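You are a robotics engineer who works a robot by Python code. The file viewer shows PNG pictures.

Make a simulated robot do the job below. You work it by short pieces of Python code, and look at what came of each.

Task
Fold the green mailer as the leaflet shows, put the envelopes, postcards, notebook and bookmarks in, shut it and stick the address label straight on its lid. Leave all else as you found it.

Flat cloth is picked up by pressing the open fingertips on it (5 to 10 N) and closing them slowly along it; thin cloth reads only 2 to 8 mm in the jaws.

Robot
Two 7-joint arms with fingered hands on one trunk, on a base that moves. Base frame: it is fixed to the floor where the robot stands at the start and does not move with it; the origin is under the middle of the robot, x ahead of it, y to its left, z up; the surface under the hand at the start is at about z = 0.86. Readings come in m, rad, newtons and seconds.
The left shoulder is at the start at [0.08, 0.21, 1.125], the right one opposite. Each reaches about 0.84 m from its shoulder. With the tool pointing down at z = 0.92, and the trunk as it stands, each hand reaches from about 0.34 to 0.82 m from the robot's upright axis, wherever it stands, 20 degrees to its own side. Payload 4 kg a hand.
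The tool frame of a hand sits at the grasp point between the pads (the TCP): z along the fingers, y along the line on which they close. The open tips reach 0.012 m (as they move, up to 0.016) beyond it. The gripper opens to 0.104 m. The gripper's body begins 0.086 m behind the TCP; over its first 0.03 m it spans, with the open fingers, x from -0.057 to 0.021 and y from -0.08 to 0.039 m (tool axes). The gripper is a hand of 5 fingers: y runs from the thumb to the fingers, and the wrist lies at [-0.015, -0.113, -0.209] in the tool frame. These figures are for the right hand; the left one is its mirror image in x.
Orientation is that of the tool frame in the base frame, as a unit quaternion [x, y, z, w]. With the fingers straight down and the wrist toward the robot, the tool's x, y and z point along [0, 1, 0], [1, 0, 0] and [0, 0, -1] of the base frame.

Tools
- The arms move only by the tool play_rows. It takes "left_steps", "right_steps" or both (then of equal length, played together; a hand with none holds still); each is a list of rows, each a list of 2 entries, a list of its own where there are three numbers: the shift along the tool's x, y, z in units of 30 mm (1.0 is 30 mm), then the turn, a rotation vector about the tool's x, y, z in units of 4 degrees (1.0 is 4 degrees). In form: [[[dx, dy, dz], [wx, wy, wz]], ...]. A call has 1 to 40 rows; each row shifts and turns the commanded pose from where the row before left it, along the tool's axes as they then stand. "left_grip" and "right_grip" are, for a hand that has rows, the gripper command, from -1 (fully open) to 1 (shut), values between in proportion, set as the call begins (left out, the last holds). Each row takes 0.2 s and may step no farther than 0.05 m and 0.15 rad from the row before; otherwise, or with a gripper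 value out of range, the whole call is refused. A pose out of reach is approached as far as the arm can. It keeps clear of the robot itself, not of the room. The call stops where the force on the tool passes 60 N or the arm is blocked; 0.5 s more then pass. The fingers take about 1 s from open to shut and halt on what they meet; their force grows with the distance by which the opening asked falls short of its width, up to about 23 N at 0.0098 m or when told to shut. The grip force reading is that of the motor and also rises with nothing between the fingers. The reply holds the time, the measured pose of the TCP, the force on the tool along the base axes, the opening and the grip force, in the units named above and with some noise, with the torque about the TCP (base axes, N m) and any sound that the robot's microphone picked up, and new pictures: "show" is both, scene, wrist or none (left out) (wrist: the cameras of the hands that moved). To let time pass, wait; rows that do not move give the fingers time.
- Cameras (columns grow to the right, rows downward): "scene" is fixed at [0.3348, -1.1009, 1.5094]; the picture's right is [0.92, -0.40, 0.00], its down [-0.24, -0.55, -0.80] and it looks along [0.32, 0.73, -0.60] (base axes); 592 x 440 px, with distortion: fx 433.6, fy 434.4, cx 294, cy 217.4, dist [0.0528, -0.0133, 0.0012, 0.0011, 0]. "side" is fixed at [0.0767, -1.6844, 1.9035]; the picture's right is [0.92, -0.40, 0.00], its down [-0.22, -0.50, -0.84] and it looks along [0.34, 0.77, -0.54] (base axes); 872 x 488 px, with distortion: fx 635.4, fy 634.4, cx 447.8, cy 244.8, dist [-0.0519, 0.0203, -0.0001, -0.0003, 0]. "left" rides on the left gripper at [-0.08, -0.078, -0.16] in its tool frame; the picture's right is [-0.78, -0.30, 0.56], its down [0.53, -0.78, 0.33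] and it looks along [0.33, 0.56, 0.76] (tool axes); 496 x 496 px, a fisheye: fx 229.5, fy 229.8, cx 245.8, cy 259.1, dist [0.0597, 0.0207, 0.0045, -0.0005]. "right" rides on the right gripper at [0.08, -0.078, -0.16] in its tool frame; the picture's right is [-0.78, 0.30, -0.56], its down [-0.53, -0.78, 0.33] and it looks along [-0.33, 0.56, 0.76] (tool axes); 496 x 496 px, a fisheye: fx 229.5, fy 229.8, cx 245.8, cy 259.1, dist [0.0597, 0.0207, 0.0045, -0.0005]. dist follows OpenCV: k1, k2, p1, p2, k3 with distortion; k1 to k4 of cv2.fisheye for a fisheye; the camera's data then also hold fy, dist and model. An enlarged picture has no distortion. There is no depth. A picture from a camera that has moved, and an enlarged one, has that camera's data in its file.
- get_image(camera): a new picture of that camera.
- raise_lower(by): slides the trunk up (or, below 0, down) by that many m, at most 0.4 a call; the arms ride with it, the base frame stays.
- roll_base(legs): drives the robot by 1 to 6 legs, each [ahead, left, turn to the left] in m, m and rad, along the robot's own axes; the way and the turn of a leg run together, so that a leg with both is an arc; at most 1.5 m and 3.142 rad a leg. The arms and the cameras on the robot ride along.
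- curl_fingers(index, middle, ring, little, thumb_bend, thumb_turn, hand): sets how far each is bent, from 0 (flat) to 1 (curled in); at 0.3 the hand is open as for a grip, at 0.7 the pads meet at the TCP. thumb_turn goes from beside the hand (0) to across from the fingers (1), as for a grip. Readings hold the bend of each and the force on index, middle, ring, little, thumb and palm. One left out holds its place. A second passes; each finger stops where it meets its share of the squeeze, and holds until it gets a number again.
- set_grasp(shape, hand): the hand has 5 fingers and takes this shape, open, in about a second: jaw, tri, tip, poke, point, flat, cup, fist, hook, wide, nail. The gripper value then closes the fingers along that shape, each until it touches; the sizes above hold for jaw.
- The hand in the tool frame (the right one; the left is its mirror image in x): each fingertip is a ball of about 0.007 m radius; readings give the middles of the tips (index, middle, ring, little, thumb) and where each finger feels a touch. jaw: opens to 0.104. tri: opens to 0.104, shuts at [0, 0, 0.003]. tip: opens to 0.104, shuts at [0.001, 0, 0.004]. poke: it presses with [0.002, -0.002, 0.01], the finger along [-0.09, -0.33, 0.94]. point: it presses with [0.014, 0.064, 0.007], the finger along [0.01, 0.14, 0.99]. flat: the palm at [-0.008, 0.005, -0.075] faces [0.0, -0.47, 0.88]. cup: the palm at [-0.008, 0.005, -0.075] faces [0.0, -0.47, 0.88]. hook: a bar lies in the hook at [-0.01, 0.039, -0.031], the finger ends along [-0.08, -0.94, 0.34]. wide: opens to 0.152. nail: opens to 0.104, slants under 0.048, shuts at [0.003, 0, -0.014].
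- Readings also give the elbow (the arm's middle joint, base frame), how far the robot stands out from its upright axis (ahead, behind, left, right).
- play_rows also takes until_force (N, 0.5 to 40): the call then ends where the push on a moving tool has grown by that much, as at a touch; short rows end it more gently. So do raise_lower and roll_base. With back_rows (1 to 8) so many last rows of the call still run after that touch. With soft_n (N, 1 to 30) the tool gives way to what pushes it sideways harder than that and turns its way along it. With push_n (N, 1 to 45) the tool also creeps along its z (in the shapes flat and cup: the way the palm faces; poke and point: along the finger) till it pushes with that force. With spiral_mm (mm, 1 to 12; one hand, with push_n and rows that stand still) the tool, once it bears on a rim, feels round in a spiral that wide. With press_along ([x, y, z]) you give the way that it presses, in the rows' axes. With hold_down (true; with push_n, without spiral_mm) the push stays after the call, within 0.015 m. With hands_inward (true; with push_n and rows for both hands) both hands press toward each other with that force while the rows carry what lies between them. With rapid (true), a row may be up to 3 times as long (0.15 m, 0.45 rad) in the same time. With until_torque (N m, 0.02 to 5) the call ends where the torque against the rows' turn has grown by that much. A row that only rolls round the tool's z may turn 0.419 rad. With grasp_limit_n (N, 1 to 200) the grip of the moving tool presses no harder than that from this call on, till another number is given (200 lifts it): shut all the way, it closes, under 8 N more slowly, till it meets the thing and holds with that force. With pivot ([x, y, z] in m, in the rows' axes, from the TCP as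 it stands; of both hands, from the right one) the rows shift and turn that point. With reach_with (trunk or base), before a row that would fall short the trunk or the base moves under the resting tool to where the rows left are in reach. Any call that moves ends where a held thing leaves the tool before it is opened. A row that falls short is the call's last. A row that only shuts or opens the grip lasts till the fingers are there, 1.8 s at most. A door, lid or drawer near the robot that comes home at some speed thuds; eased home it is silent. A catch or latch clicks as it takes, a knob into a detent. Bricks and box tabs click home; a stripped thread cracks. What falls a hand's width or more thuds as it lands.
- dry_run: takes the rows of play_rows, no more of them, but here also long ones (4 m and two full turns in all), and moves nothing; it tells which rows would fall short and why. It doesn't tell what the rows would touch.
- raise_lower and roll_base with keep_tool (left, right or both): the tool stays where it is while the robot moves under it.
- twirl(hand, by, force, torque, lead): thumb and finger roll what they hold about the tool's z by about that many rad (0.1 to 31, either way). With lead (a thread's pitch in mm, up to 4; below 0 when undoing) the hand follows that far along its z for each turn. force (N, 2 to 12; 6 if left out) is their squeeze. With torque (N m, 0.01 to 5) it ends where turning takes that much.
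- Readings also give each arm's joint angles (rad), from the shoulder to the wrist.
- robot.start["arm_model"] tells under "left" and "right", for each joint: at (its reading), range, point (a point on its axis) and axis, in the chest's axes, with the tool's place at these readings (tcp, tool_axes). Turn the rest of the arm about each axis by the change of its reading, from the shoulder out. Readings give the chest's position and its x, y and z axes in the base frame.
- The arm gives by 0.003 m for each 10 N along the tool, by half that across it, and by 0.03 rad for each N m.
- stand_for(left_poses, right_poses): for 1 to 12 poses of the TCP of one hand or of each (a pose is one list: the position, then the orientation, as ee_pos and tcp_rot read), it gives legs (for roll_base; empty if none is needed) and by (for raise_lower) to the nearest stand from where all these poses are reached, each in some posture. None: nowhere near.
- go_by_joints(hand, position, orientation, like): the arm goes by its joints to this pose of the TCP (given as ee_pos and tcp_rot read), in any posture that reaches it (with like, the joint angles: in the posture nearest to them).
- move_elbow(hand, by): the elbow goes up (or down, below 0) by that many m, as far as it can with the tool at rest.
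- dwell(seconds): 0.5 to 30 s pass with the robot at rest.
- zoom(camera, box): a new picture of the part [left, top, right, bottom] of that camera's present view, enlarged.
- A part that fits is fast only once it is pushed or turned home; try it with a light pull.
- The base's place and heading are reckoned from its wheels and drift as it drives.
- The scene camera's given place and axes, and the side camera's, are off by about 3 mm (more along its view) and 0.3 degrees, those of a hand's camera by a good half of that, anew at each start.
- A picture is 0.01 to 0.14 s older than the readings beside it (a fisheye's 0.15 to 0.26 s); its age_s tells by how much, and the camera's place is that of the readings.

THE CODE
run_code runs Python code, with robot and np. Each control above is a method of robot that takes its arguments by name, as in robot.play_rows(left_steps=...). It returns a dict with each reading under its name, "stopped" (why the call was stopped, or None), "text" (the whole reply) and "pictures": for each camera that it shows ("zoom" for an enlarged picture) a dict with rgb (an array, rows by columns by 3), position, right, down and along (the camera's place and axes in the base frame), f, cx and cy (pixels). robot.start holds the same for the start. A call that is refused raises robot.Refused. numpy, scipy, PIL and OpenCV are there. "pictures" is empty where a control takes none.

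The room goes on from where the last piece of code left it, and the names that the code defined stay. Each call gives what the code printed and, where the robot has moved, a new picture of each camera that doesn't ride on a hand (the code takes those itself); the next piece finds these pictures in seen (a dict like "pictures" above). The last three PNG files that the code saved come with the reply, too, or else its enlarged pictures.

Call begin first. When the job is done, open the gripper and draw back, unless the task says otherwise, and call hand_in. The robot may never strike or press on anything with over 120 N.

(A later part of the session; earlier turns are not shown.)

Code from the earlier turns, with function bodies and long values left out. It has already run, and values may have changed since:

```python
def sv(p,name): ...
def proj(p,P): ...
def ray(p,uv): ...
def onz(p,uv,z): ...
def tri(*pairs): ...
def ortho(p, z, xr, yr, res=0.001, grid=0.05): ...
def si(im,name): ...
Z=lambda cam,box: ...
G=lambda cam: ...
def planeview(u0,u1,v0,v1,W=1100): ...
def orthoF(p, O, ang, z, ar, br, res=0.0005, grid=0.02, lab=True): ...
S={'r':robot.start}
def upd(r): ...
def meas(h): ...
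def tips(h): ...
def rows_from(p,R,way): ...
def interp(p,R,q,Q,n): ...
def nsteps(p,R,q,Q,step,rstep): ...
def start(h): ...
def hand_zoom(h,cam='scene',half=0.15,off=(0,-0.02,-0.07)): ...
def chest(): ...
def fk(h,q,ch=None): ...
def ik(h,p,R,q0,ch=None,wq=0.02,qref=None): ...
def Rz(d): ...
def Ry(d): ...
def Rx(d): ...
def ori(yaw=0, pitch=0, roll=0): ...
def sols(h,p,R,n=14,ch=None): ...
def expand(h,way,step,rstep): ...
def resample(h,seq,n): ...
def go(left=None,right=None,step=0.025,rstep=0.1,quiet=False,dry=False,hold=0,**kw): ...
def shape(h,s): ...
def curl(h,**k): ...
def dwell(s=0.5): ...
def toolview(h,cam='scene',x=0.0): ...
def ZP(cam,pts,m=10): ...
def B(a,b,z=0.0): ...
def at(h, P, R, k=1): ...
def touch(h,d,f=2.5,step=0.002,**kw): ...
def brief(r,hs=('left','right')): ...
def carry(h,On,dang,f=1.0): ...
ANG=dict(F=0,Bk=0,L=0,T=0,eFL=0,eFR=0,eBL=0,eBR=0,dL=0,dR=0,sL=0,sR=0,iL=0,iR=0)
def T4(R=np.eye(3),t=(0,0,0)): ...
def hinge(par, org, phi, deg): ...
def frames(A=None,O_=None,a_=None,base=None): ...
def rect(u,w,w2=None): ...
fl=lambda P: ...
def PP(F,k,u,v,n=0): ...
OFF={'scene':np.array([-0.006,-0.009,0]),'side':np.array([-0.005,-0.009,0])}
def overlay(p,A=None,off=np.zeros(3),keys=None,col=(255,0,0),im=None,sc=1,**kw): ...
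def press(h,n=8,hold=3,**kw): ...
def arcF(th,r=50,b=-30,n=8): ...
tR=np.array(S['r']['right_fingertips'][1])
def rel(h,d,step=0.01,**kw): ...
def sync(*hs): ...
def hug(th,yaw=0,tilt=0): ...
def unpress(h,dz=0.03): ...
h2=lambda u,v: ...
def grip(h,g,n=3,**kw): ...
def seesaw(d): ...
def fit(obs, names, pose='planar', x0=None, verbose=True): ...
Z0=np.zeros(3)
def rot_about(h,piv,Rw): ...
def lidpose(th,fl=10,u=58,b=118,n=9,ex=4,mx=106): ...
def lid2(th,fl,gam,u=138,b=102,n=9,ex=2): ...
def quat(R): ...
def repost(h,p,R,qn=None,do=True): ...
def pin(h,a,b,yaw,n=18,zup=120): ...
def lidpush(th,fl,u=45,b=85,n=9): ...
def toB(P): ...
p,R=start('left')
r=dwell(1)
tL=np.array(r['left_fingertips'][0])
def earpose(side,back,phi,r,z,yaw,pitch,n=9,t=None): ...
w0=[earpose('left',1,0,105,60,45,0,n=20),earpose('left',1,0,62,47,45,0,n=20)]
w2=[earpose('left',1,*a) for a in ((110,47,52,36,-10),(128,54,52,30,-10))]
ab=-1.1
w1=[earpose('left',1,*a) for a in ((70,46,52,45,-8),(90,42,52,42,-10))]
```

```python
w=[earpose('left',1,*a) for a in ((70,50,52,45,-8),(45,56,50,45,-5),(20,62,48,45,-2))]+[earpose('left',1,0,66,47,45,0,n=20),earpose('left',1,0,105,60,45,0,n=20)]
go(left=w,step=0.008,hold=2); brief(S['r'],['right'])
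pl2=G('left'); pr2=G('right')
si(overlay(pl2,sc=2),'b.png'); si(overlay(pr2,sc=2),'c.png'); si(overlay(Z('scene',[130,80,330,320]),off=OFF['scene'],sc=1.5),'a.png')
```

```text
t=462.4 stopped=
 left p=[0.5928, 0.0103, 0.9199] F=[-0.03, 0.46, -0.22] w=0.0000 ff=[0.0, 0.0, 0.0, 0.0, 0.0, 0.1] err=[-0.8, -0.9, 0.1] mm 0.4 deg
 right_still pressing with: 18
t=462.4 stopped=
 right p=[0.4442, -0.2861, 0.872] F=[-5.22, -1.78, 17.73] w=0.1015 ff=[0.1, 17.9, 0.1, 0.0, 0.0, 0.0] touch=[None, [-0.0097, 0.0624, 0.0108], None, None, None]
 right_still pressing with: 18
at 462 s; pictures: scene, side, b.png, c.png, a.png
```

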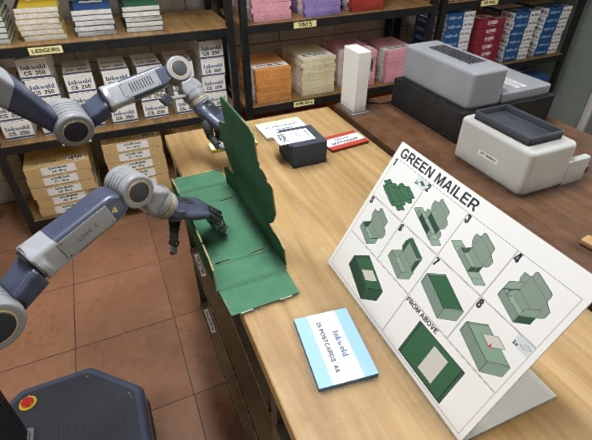

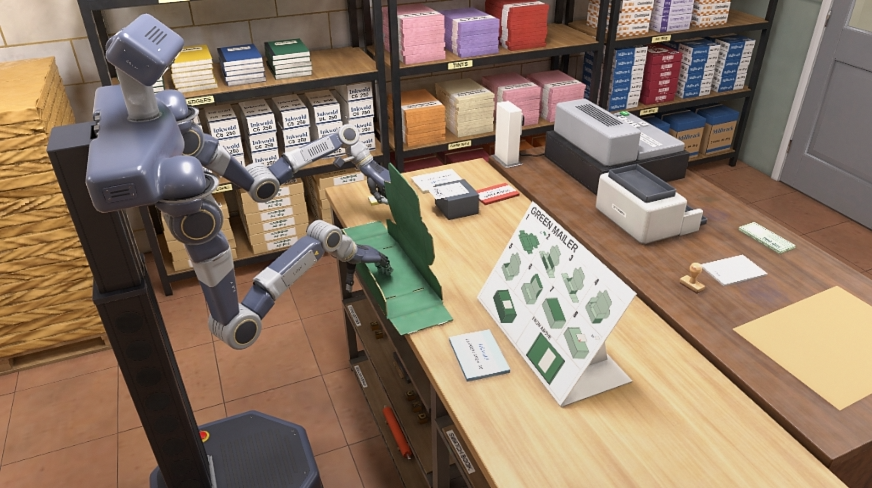

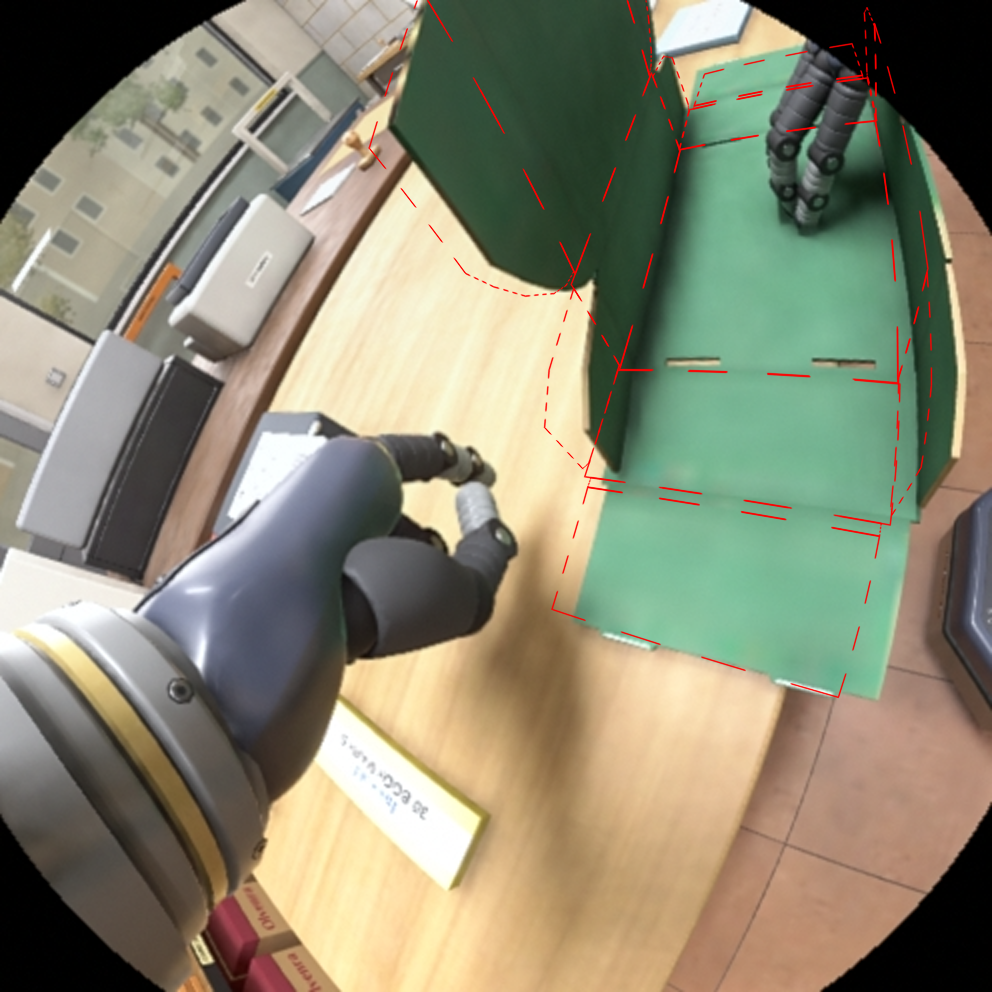

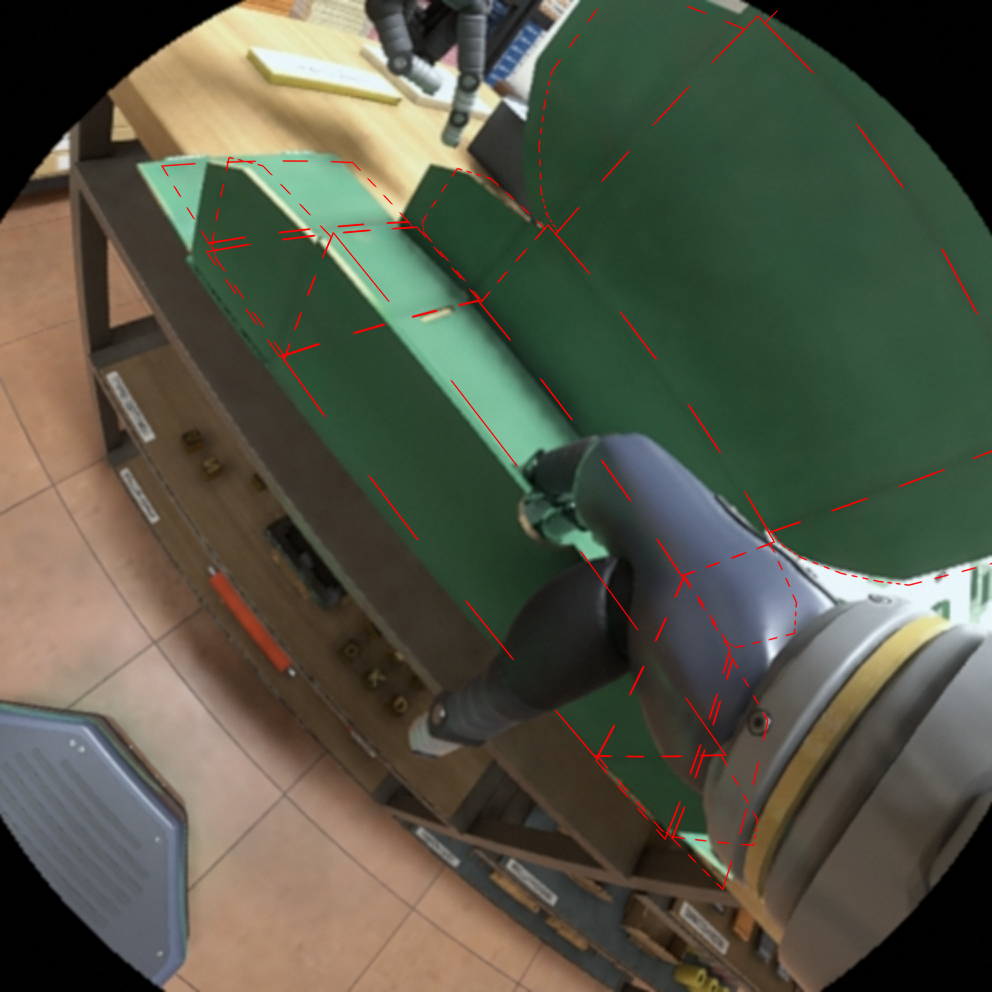

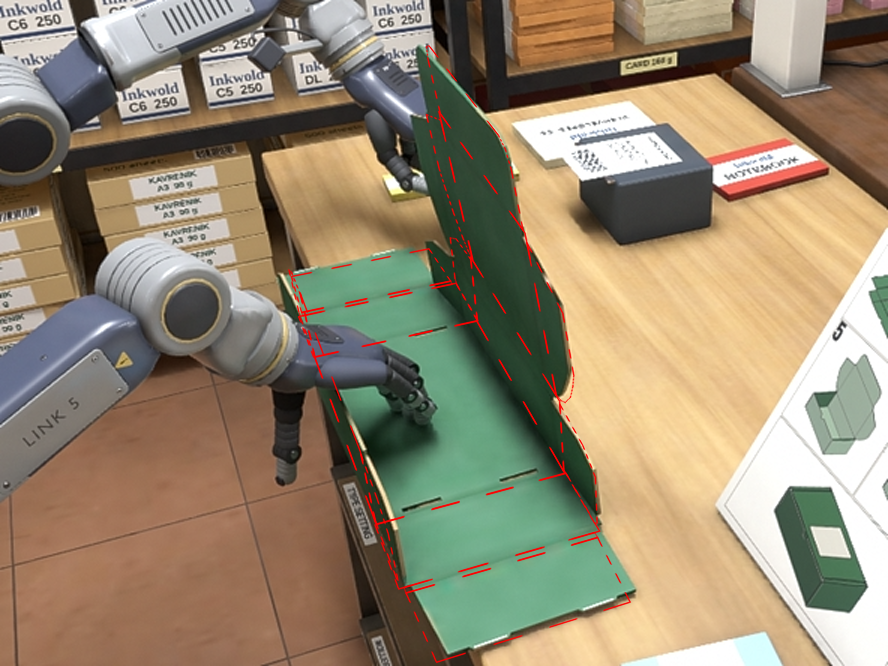

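```python
ANG.update(eBL=5,Bk=93)
x,F=fit([(pl2,2,Z0,[('base',57,115,666,361),('base',25,115,720,362),('base',-25,115,812,361),('base',-57,115,875,364),('iL',71,72,879,698),('iL',71,-72,577,618),('F',72,-119,949,259),('L',0,111.5,595,276),('dL',64,-121,392,125),('eBL',74,-54,588,430)]),
 (pr2,2,Z0,[('base',57,115,452,311),('base',25,115,420,319),('iL',71,72,138,164),('F',72,-119,318,238)])],['F','Bk','L','eBL'],'planar')
Ob=x[:2]/1000; ab=x[2]; ANG.update(F=x[3],Bk=x[4],L=x[5],eBL=x[6])
unpress('right',0.10)
go(left=([0.48,0.04,1.02],ori(-60,5)),right=([0.36,-0.44,1.03],ori(55,2)),quiet=True)
r=upd(robot.roll_base(legs=[[0.08,0,0]])); sync(); print(r['robot x, y, heading'])
r=upd(robot.raise_lower(by=-0.04)); sync()
go(right=(B(-50,-150,140),ori(65,2)),quiet=True)
pin('right',-12,-40,78)
print(S['r']['left_joint angles'],S['r']['right_joint angles'])
si(overlay(G('right'),sc=2),'c.png')
```

```text
pose [ 517.7 -266.2    0.9] {'F': 88.7, 'Bk': 92.2, 'L': 4.0, 'eBL': 7.1} res [ 1.8  0.9  1.5 -0.7  1.2  1.5  0.8  0.8 -1.5  0.7 -2.2  1.7  0.2  2.9
  0.4 -2.9  3.1  6.8  0.1  1.8  3.3  0.6  3.1  2.9 -1.   5.8  0.9  3.3]
[0.0485, -0.2639, 0.0]
t=476.5 stopped=stopped in row 7 (right hand): the force on the tool changed by as much as 
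 right p=[0.5058, -0.3068, 0.8732] F=[0.5, -0.9, 1.7] w=0.0961 ff=[0.0, 0.0, 0.0, 0.1, 1.8, 0.1] touch=[None, None, None, None, [-0.0004, -0.0595, 0.0078]]
 stopped in row 7 (right hand): the force on the tool changed by as much as was asked; the commanded pose now lies on the row's line, as far along as the tool got
t=478.0 stopped=
 right p=[0.5056, -0.3051, 0.8723] F=[-0.29, 0.09, 15.39] w=0.0955 ff=[0.0, 8.1, 0.1, 0.0, 10.5, 0.0] touch=[None, [-0.0085, 0.062, 0.0111], None, None, [0.0021, -0.0646, 0.0067]]
 right_still pressing with: 18
[0.656, 0.761, -0.213, 1.395, 0.958, -1.913, -1.093] [0.398, 0.476, -0.703, 1.557, 0.888, -1.517, -0.932]
at 478 s; pictures: scene, side, c.png
```

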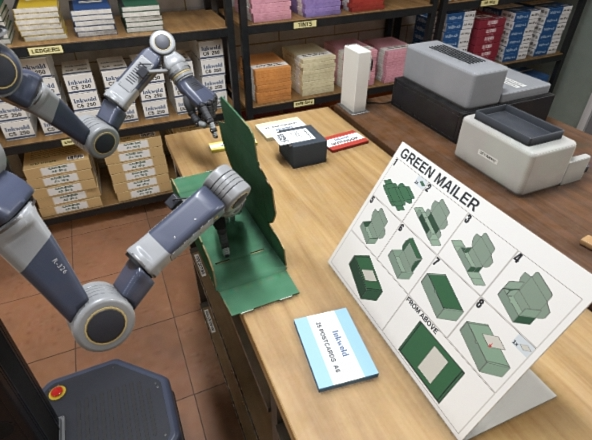

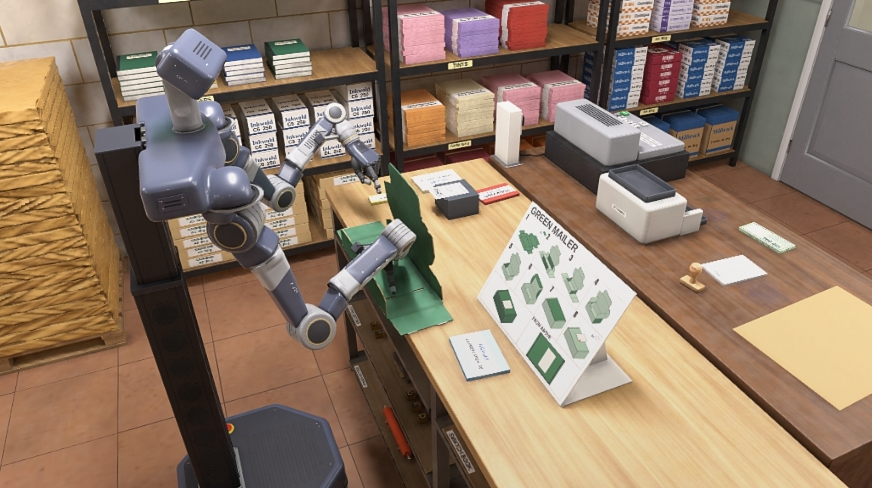

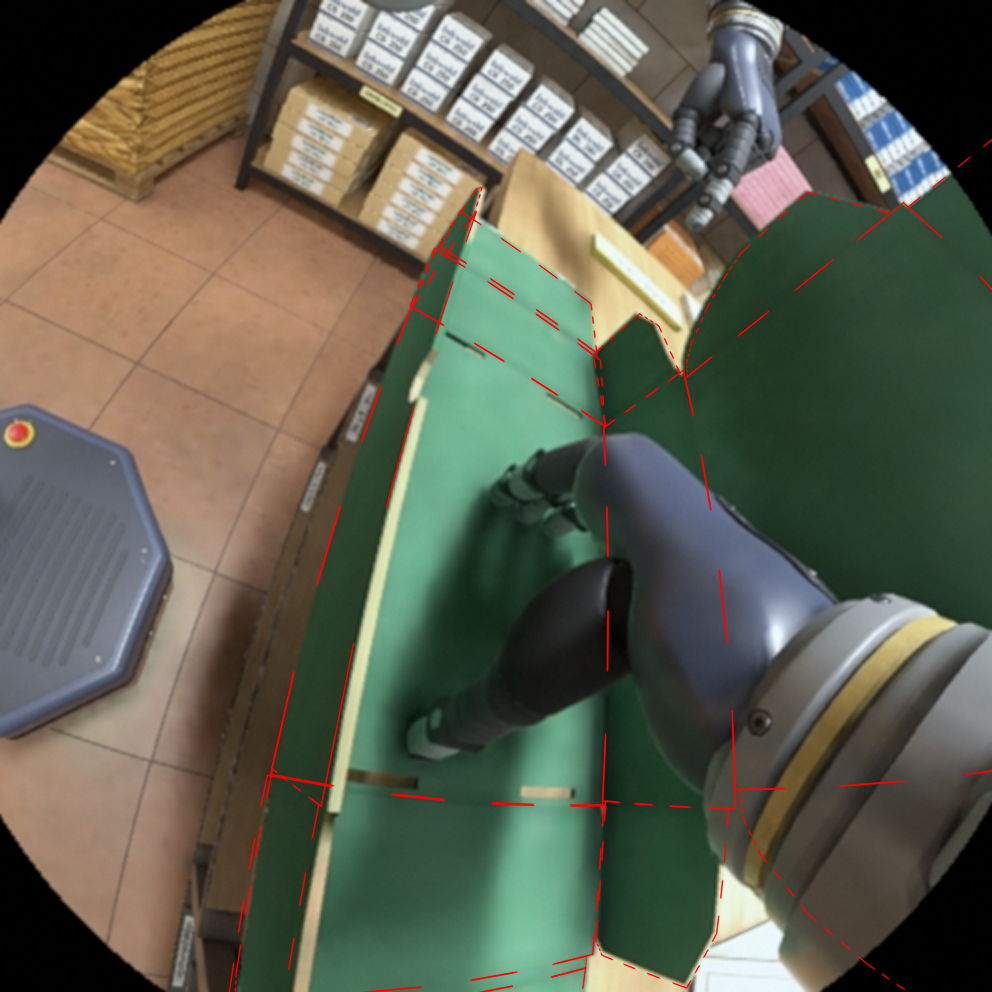

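```python
tL=np.array(S['r']['left_fingertips'][0]); print(tL)
w0=[earpose('left',1,0,120,90,92,12,n=20),earpose('left',1,0,100,20,95,12,n=20),earpose('left',1,0,58,15,95,12,n=18)]
w1=[earpose('left',1,*a) for a in ((5,58,15,95,12),(20,58,15,90,12),(40,58,15,80,10))]
w2=[earpose('left',1,*a) for a in ((60,54,15,70,6),(80,48,15,60,3),(95,46,15,52,0),(112,50,15,47,0),(130,56,15,45,0))]
go(left=w0+w1+w2,dry=True)
```

```text
[-0.0141  0.063  -0.0003]
every row is in reach
left fingertips at the last pose, as now bent (base frame): [[0.546, -0.175, 0.874], [0.512, -0.11, 0.932], [0.521, -0.097, 0.936], [0.529, -0.088, 0.941], [0.52, -0.156, 0.901]]
at 480 s; pictures: scene, side
```

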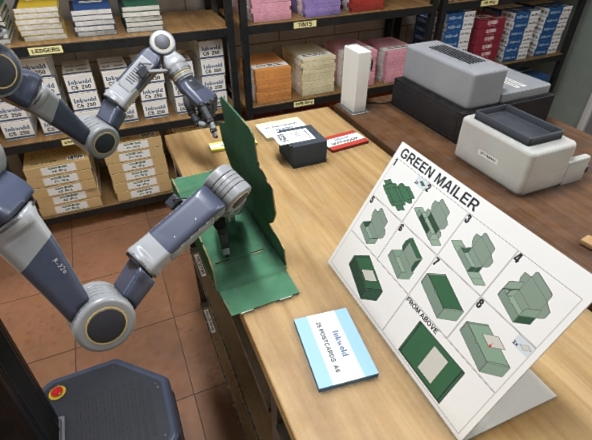

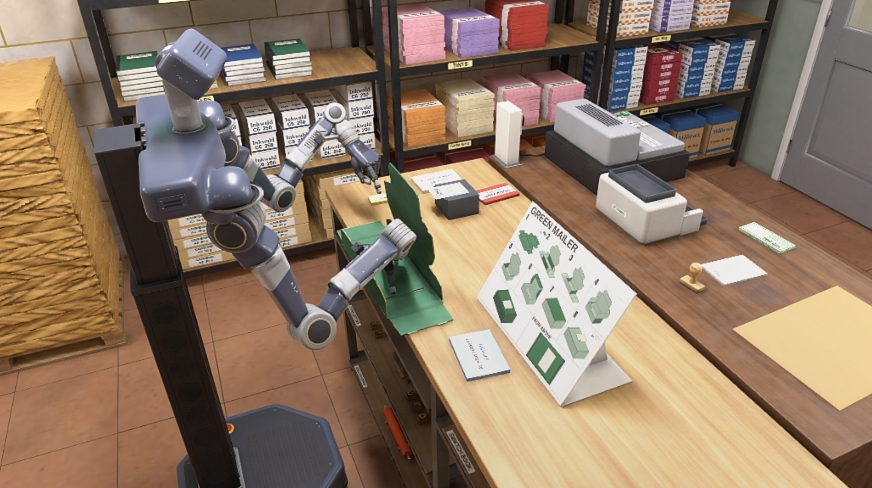

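```python
go(left=w0[:1],quiet=True); go(left=w0[1:],step=0.012,hold=1,until_force=5)
si(overlay(G('left'),sc=2),'a.png')
go(left=w1,step=0.005,hold=2,until_force=5)
si(overlay(G('left'),dict(eBL=40),sc=2),'b.png'); si(overlay(G('right'),dict(eBL=40),sc=2),'c.png')
```

```text
t=489.5 stopped=
 left p=[0.6305, -0.0273, 0.8618] F=[0.3, -0.5, 0.2] w=0.0000 ff=[0.0, 0.0, 0.0, 0.0, 0.0, 0.0] err=[1.2, -0.0, 0.2] mm 0.4 deg
 right_still pressing with: 18
t=494.1 stopped=
 left p=[0.5658, -0.032, 0.8654] F=[1.15, 0.45, 0.21] w=0.0000 ff=[1.4, 0.0, 0.0, 0.0, 0.0, 0.0] err=[1.1, 0.7, 1.6] mm 0.2 deg touch=[[-0.019, 0.0675, 0.005], None, None, None, None]
 right_still pressing with: 18
at 495 s; pictures: scene, side, a.png, b.png, c.png
```

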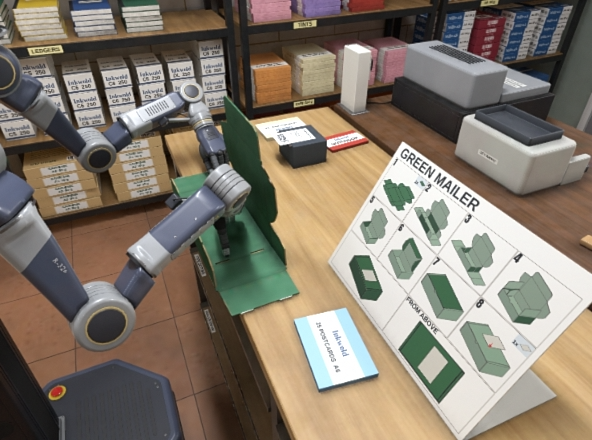

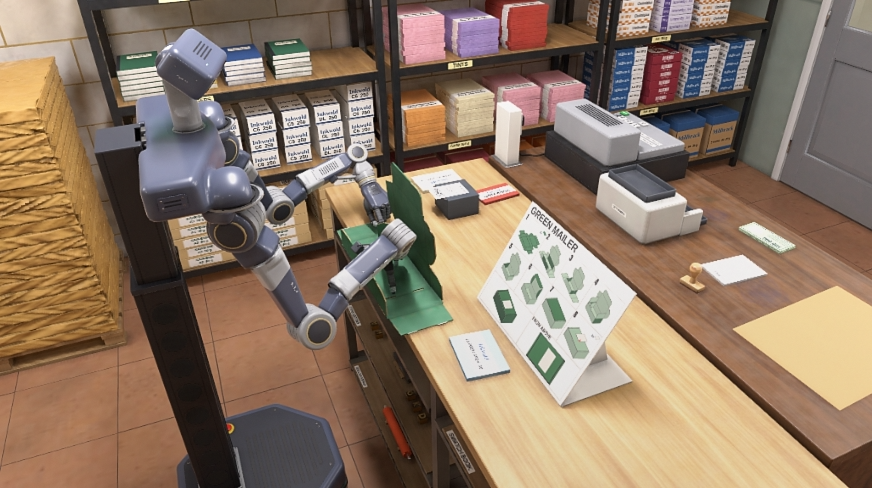

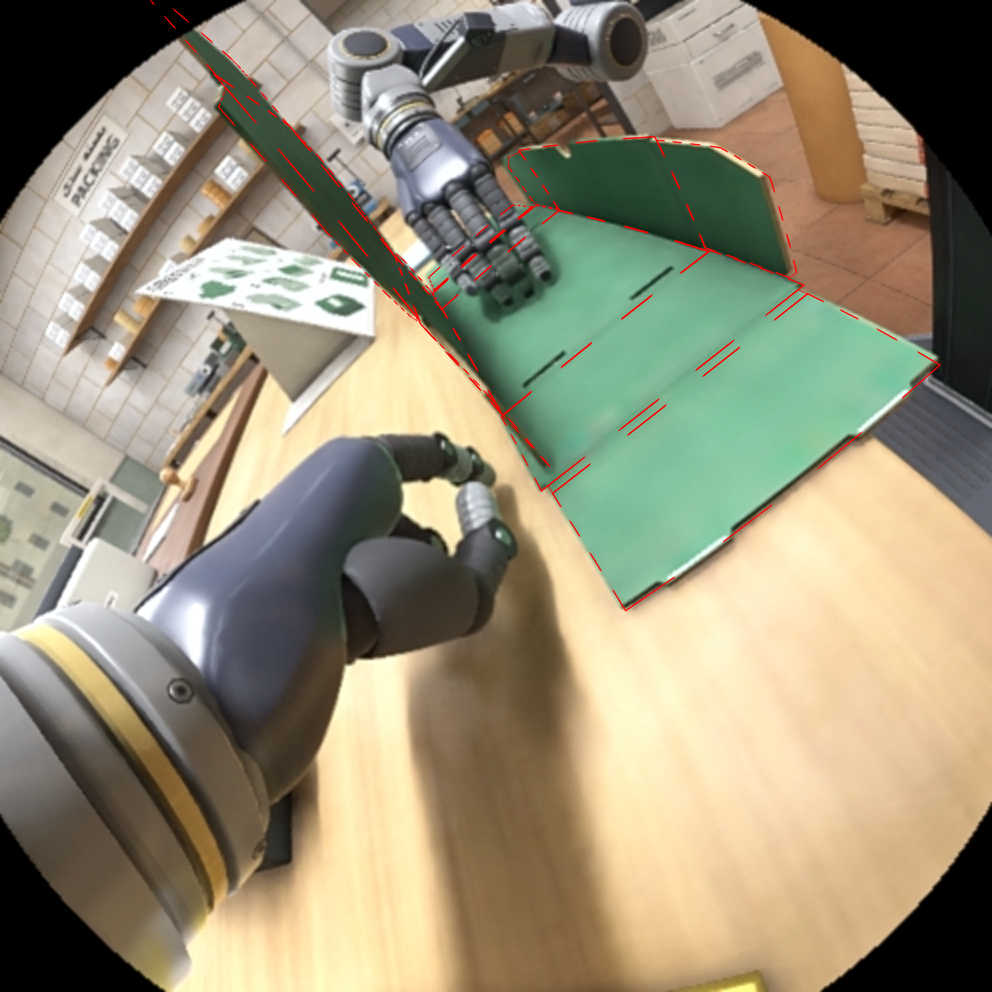

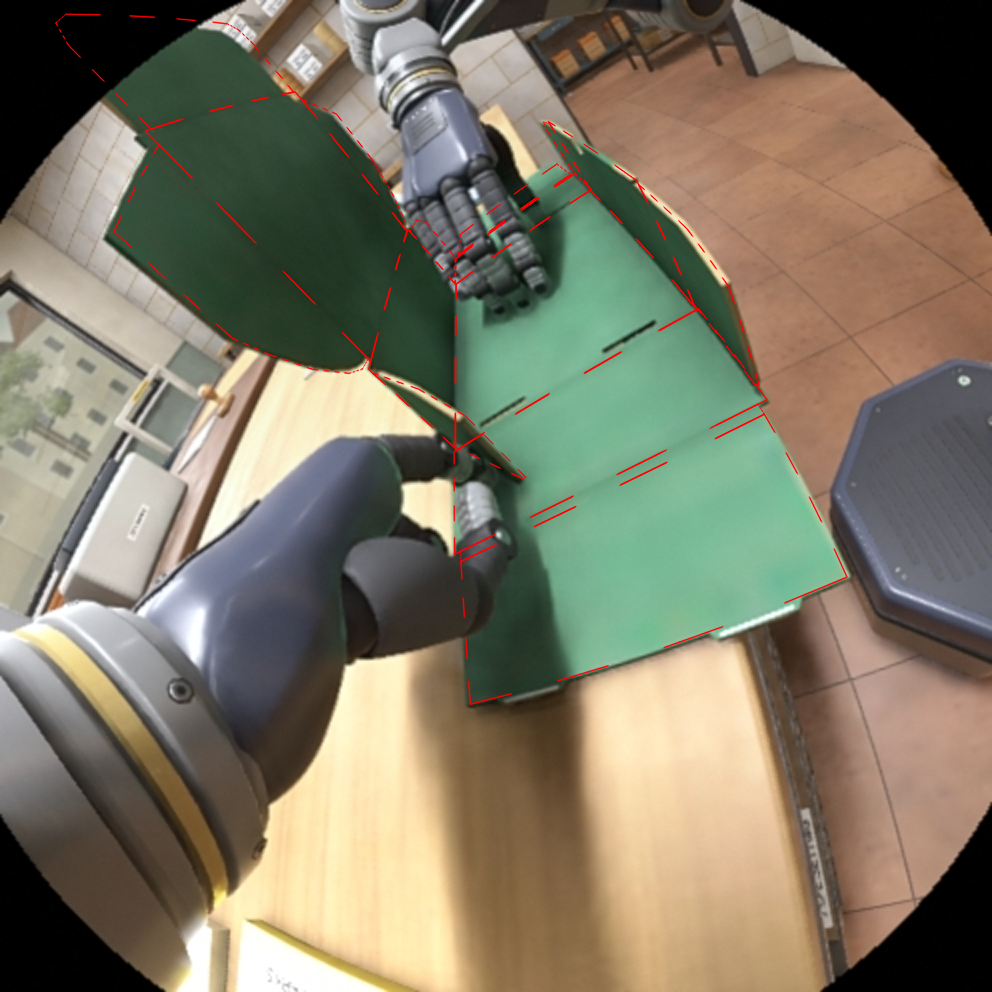

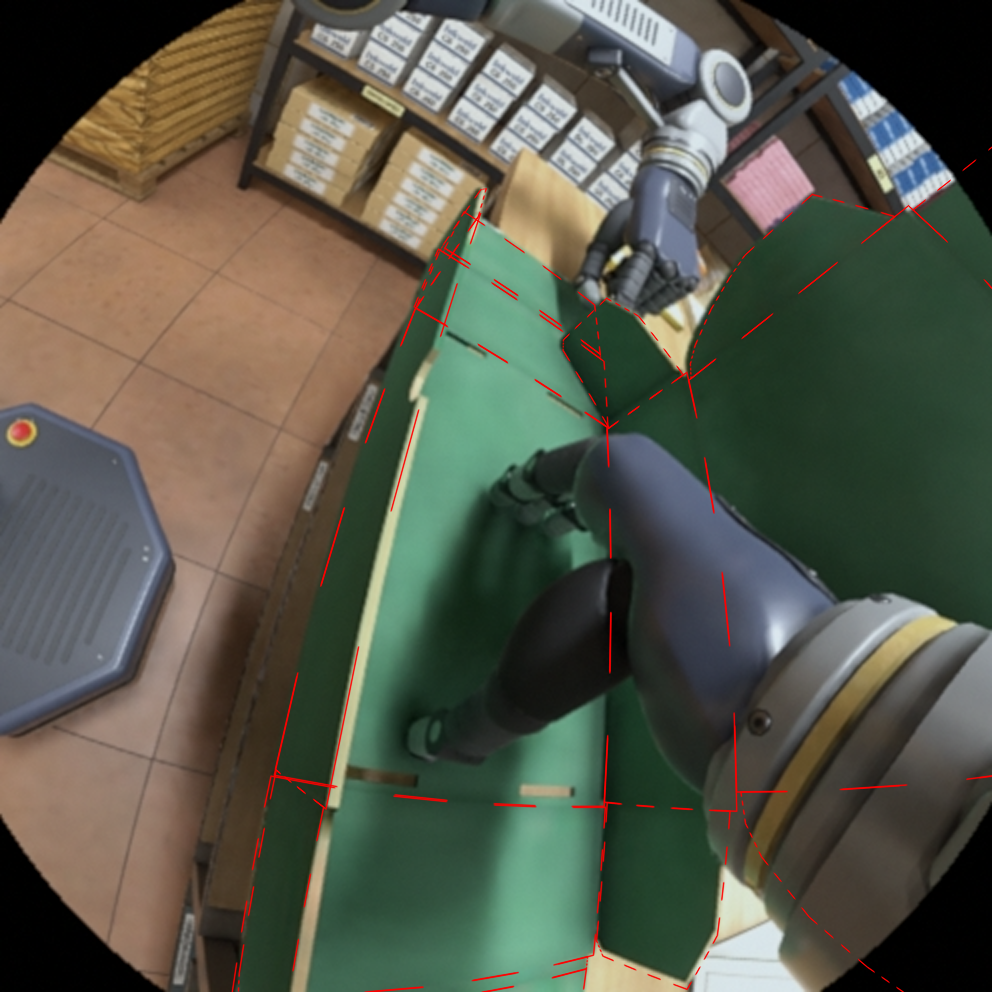

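```python
go(left=w2,step=0.005,hold=5,until_force=5)
si(overlay(G('left'),dict(eBL=130),sc=2),'a.png')
wb=[earpose('left',1,*a) for a in ((112,50,15,47,0),(95,46,15,52,0),(80,50,15,60,3),(65,60,20,62,3))]
go(left=wb,step=0.008,hold=2,until_force=5)
si(overlay(G('left'),dict(eBL=90),sc=2),'b.png'); si(overlay(G('right'),dict(eBL=90),sc=2),'c.png')
```

```text
t=502.7 stopped=
 left p=[0.5103, -0.122, 0.8747] F=[-0.71, 0.82, -0.01] w=0.0000 ff=[1.0, 0.0, 0.0, 0.0, 0.1, 0.0] err=[0.2, -0.1, 0.0] mm 0.2 deg touch=[[-0.013, 0.07, -0.0018], None, None, None, None]
 right_still pressing with: 18
t=506.8 stopped=
 left p=[0.5248, -0.0506, 0.8754] F=[-0.09, -0.3, 0.2] w=0.0960 ff=[0.1, 0.0, 0.0, 0.0, 0.0, 0.1] err=[0.2, 0.8, -1.0] mm 0.2 deg
 right_still pressing with: 18
at 507 s; pictures: scene, side, a.png, b.png, c.png
```

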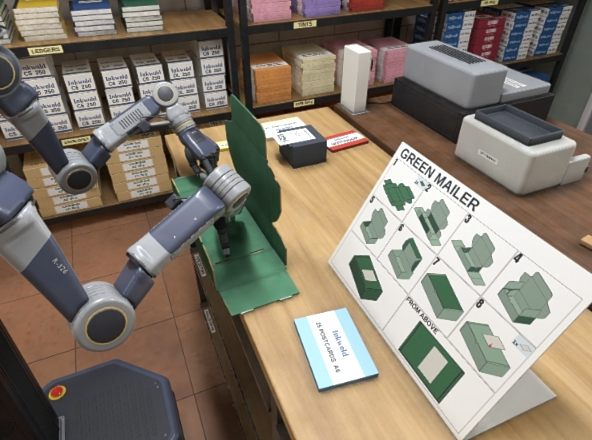

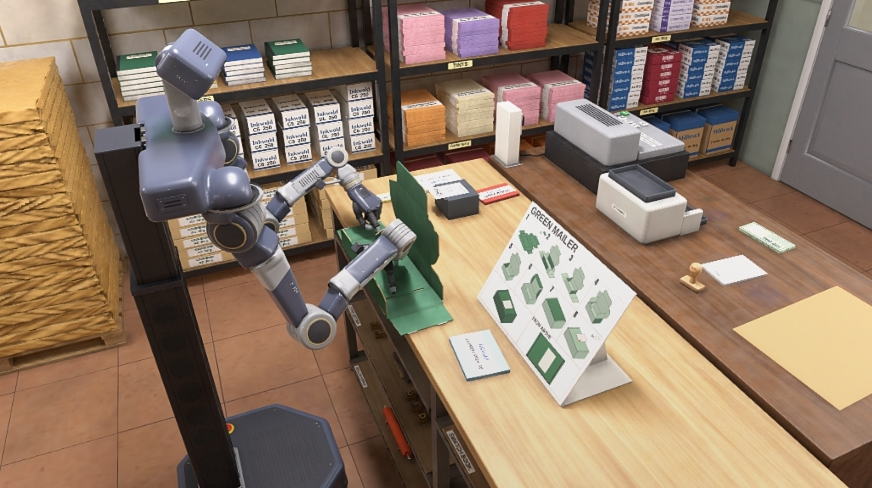

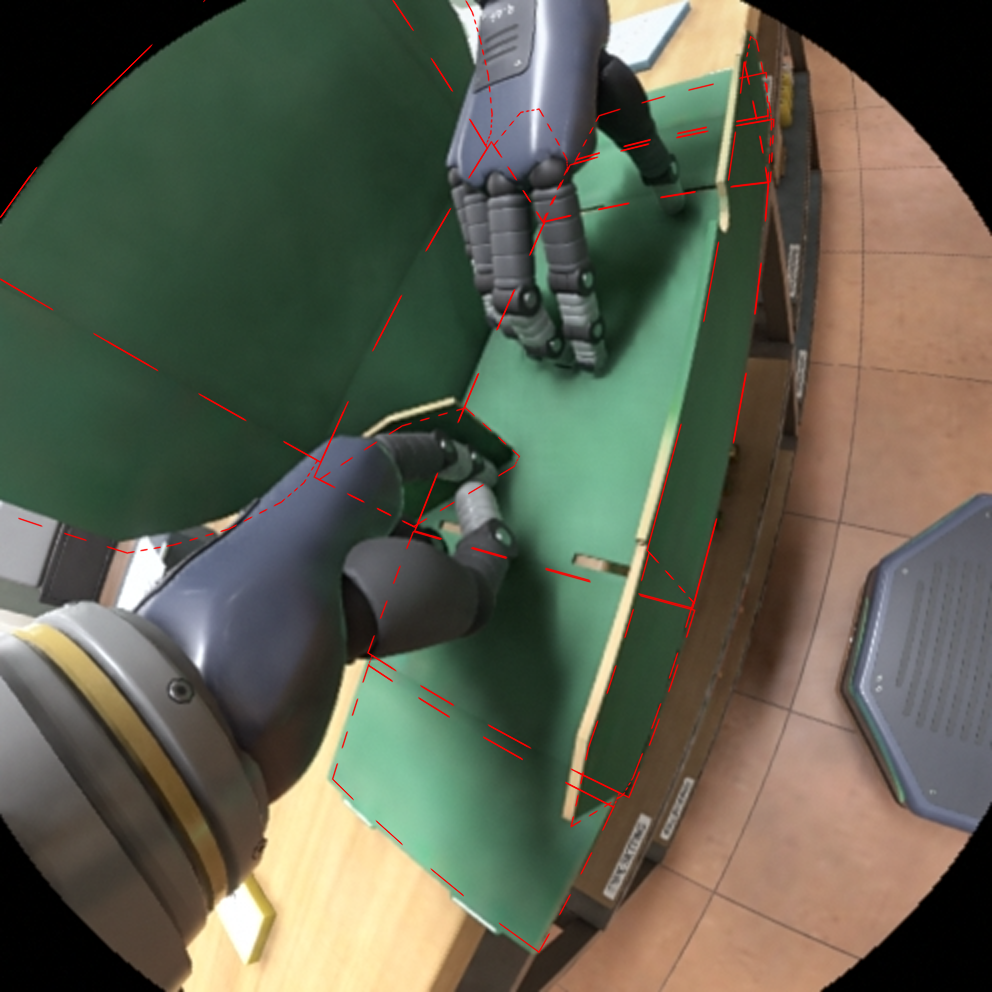

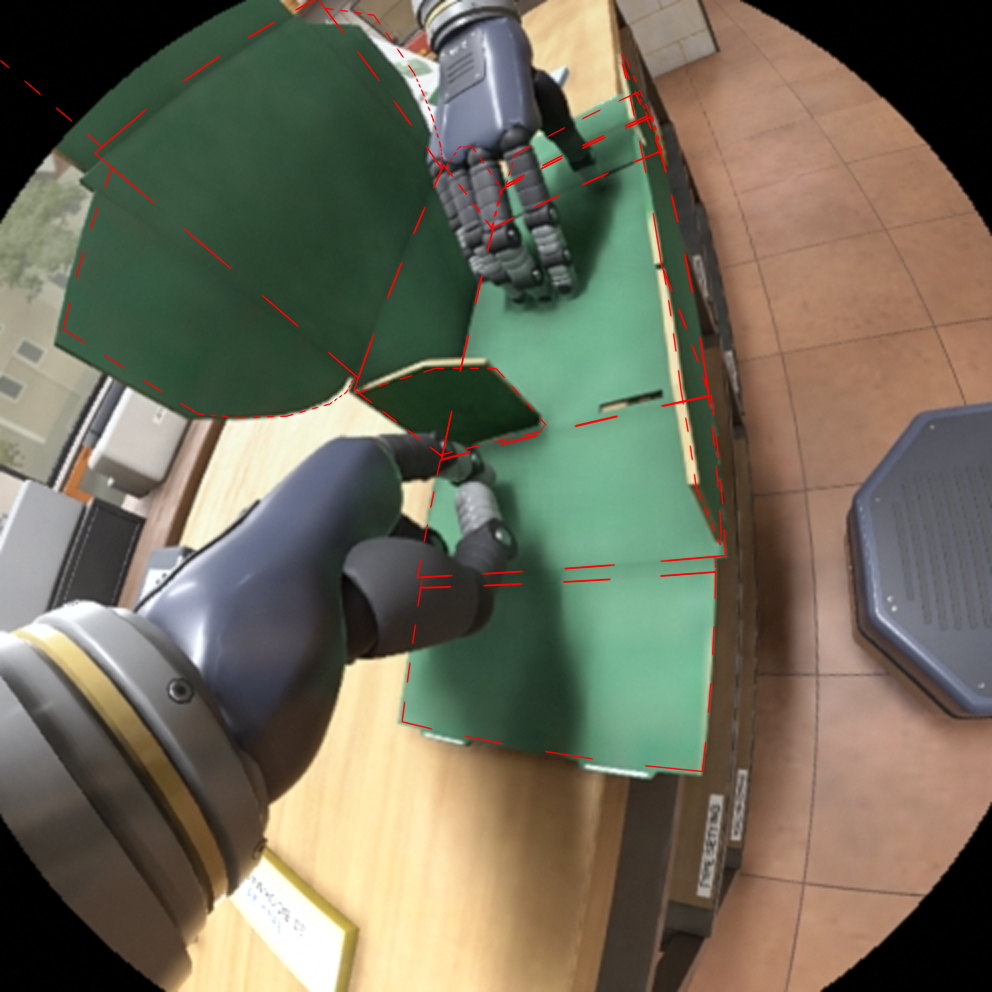

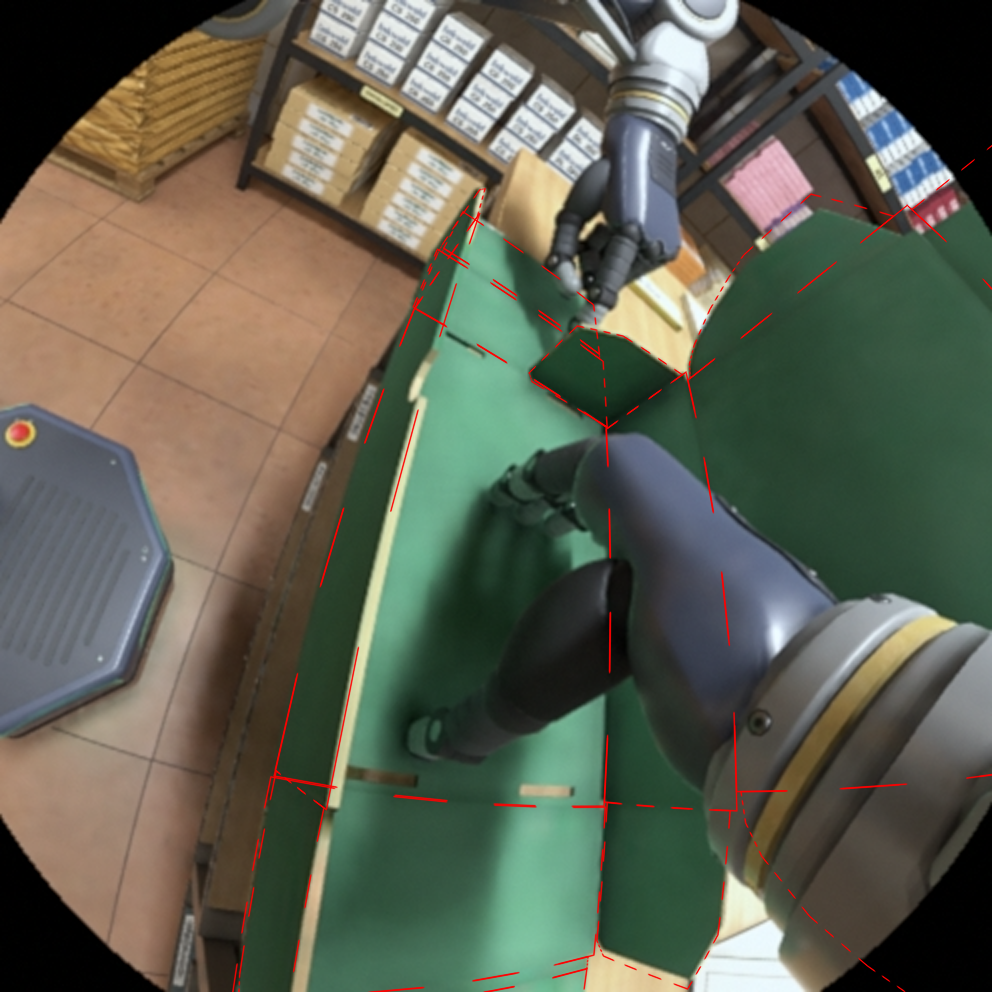

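```python
ANG.update(eBL=91,Bk=90,L=3,F=90)
def frontear(h,top=133):
    w0=[earpose(h,0,*a) for a in ((80,70,110,62,3,70),(0,64,110,60,3,28),(0,58,15,60,3,22))]
    w1=[earpose(h,0,*a) for a in ((0,58,15,60,3),(20,58,15,60,3),(40,58,15,62,3),(60,54,15,64,3),(80,48,15,65,2),(95,45,17,65,0),(112,47,20,65,-3),(top,52,22,65,-5))]
    wb=[earpose(h,0,*a) for a in ((112,47,20,65,-3),(95,45,17,65,0),(80,48,17,65,2),(62,58,25,65,2))]
    return w0,w1,wb
w0,w1,wb=frontear('left')
p,R=start('left'); w0=[(p+[0,0.01,0.09],R)]+w0[1:]
go(left=w0+w1,dry=True)
go(left=w0,step=0.02,quiet=True)
go(left=w1[:5],step=0.005,hold=1,until_force=5)
si(overlay(G('left'),dict(eFL=80),sc=2),'a.png')
```

```text
every row is in reach
left fingertips at the last pose, as now bent (base frame): [[0.483, -0.176, 0.882], [0.476, -0.108, 0.946], [0.489, -0.099, 0.95], [0.5, -0.094, 0.955], [0.467, -0.152, 0.911]]
t=519.8 stopped=
 left p=[0.4704, -0.067, 0.8705] F=[-1.1, 1.3, 0.2] w=0.0000 ff=[0.9, 0.1, 0.0, 0.0, 0.0, 0.0] err=[2.0, 0.7, -2.0] mm 0.1 deg touch=[[-0.0167, 0.0695, 0.0015], None, None, None, None]
 right_still pressing with: 18
at 520 s; pictures: scene, side, a.png
```

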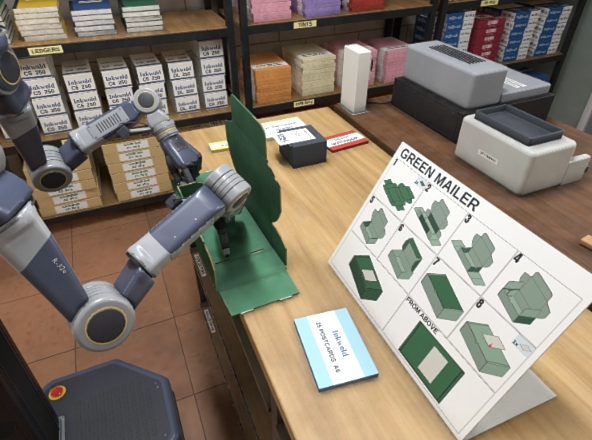

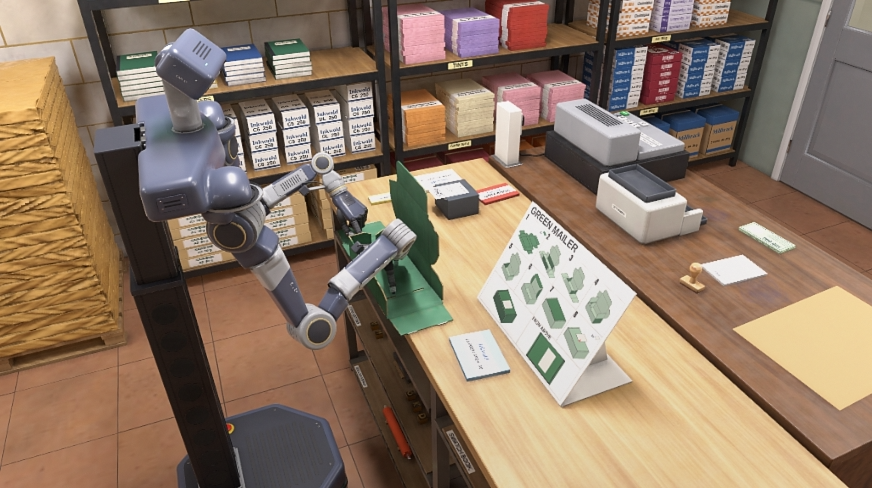

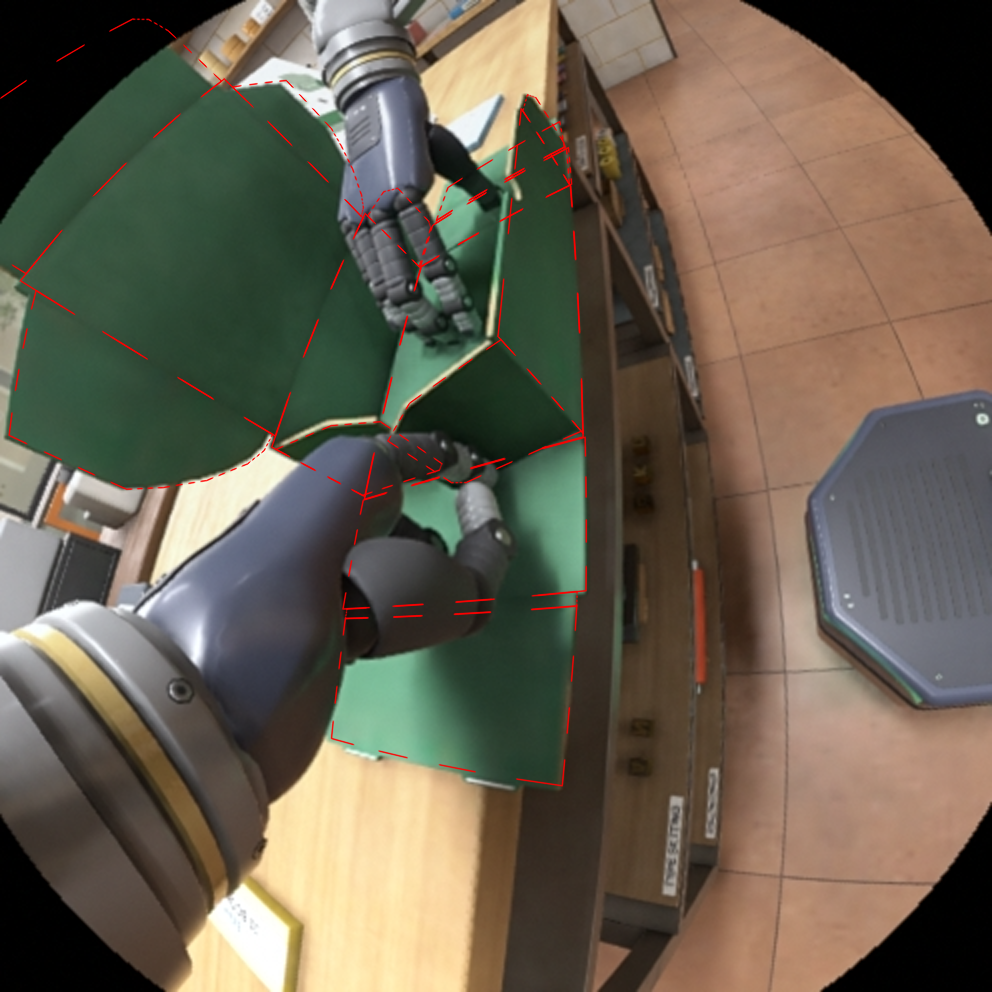

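```python
go(left=w1[5:],step=0.005,hold=5,until_force=5)
si(overlay(G('left'),dict(eFL=133),sc=2),'a.png')
go(left=wb,step=0.008,hold=1,until_force=5)
p,R=start('left'); go(left=(p+[0,0.03,0.05],R),quiet=True,hold=2)
pl2=G('left'); si(overlay(pl2,dict(eFL=92),sc=2),'b.png'); si(overlay(G('right'),dict(eFL=92),sc=2),'c.png')
```

```text
t=525.8 stopped=
 left p=[0.4683, -0.1141, 0.8873] F=[0.69, 0.84, 0.26] w=0.0000 ff=[1.1, 0.0, 0.0, 0.1, 0.0, 0.0] err=[0.6, -0.1, 0.1] mm 0.2 deg touch=[[-0.021, 0.062, -0.0155], None, None, None, None]
 right_still pressing with: 18
t=529.8 stopped=
 left p=[0.4698, -0.0487, 0.8821] F=[-0.5, -0.7, 0.2] w=0.0000 ff=[0.0, 0.0, 0.0, 0.0, 0.1, 0.0] err=[0.4, 1.1, -0.4] mm 0.2 deg
 right_still pressing with: 18
at 532 s; pictures: scene, side, a.png, b.png, c.png
```

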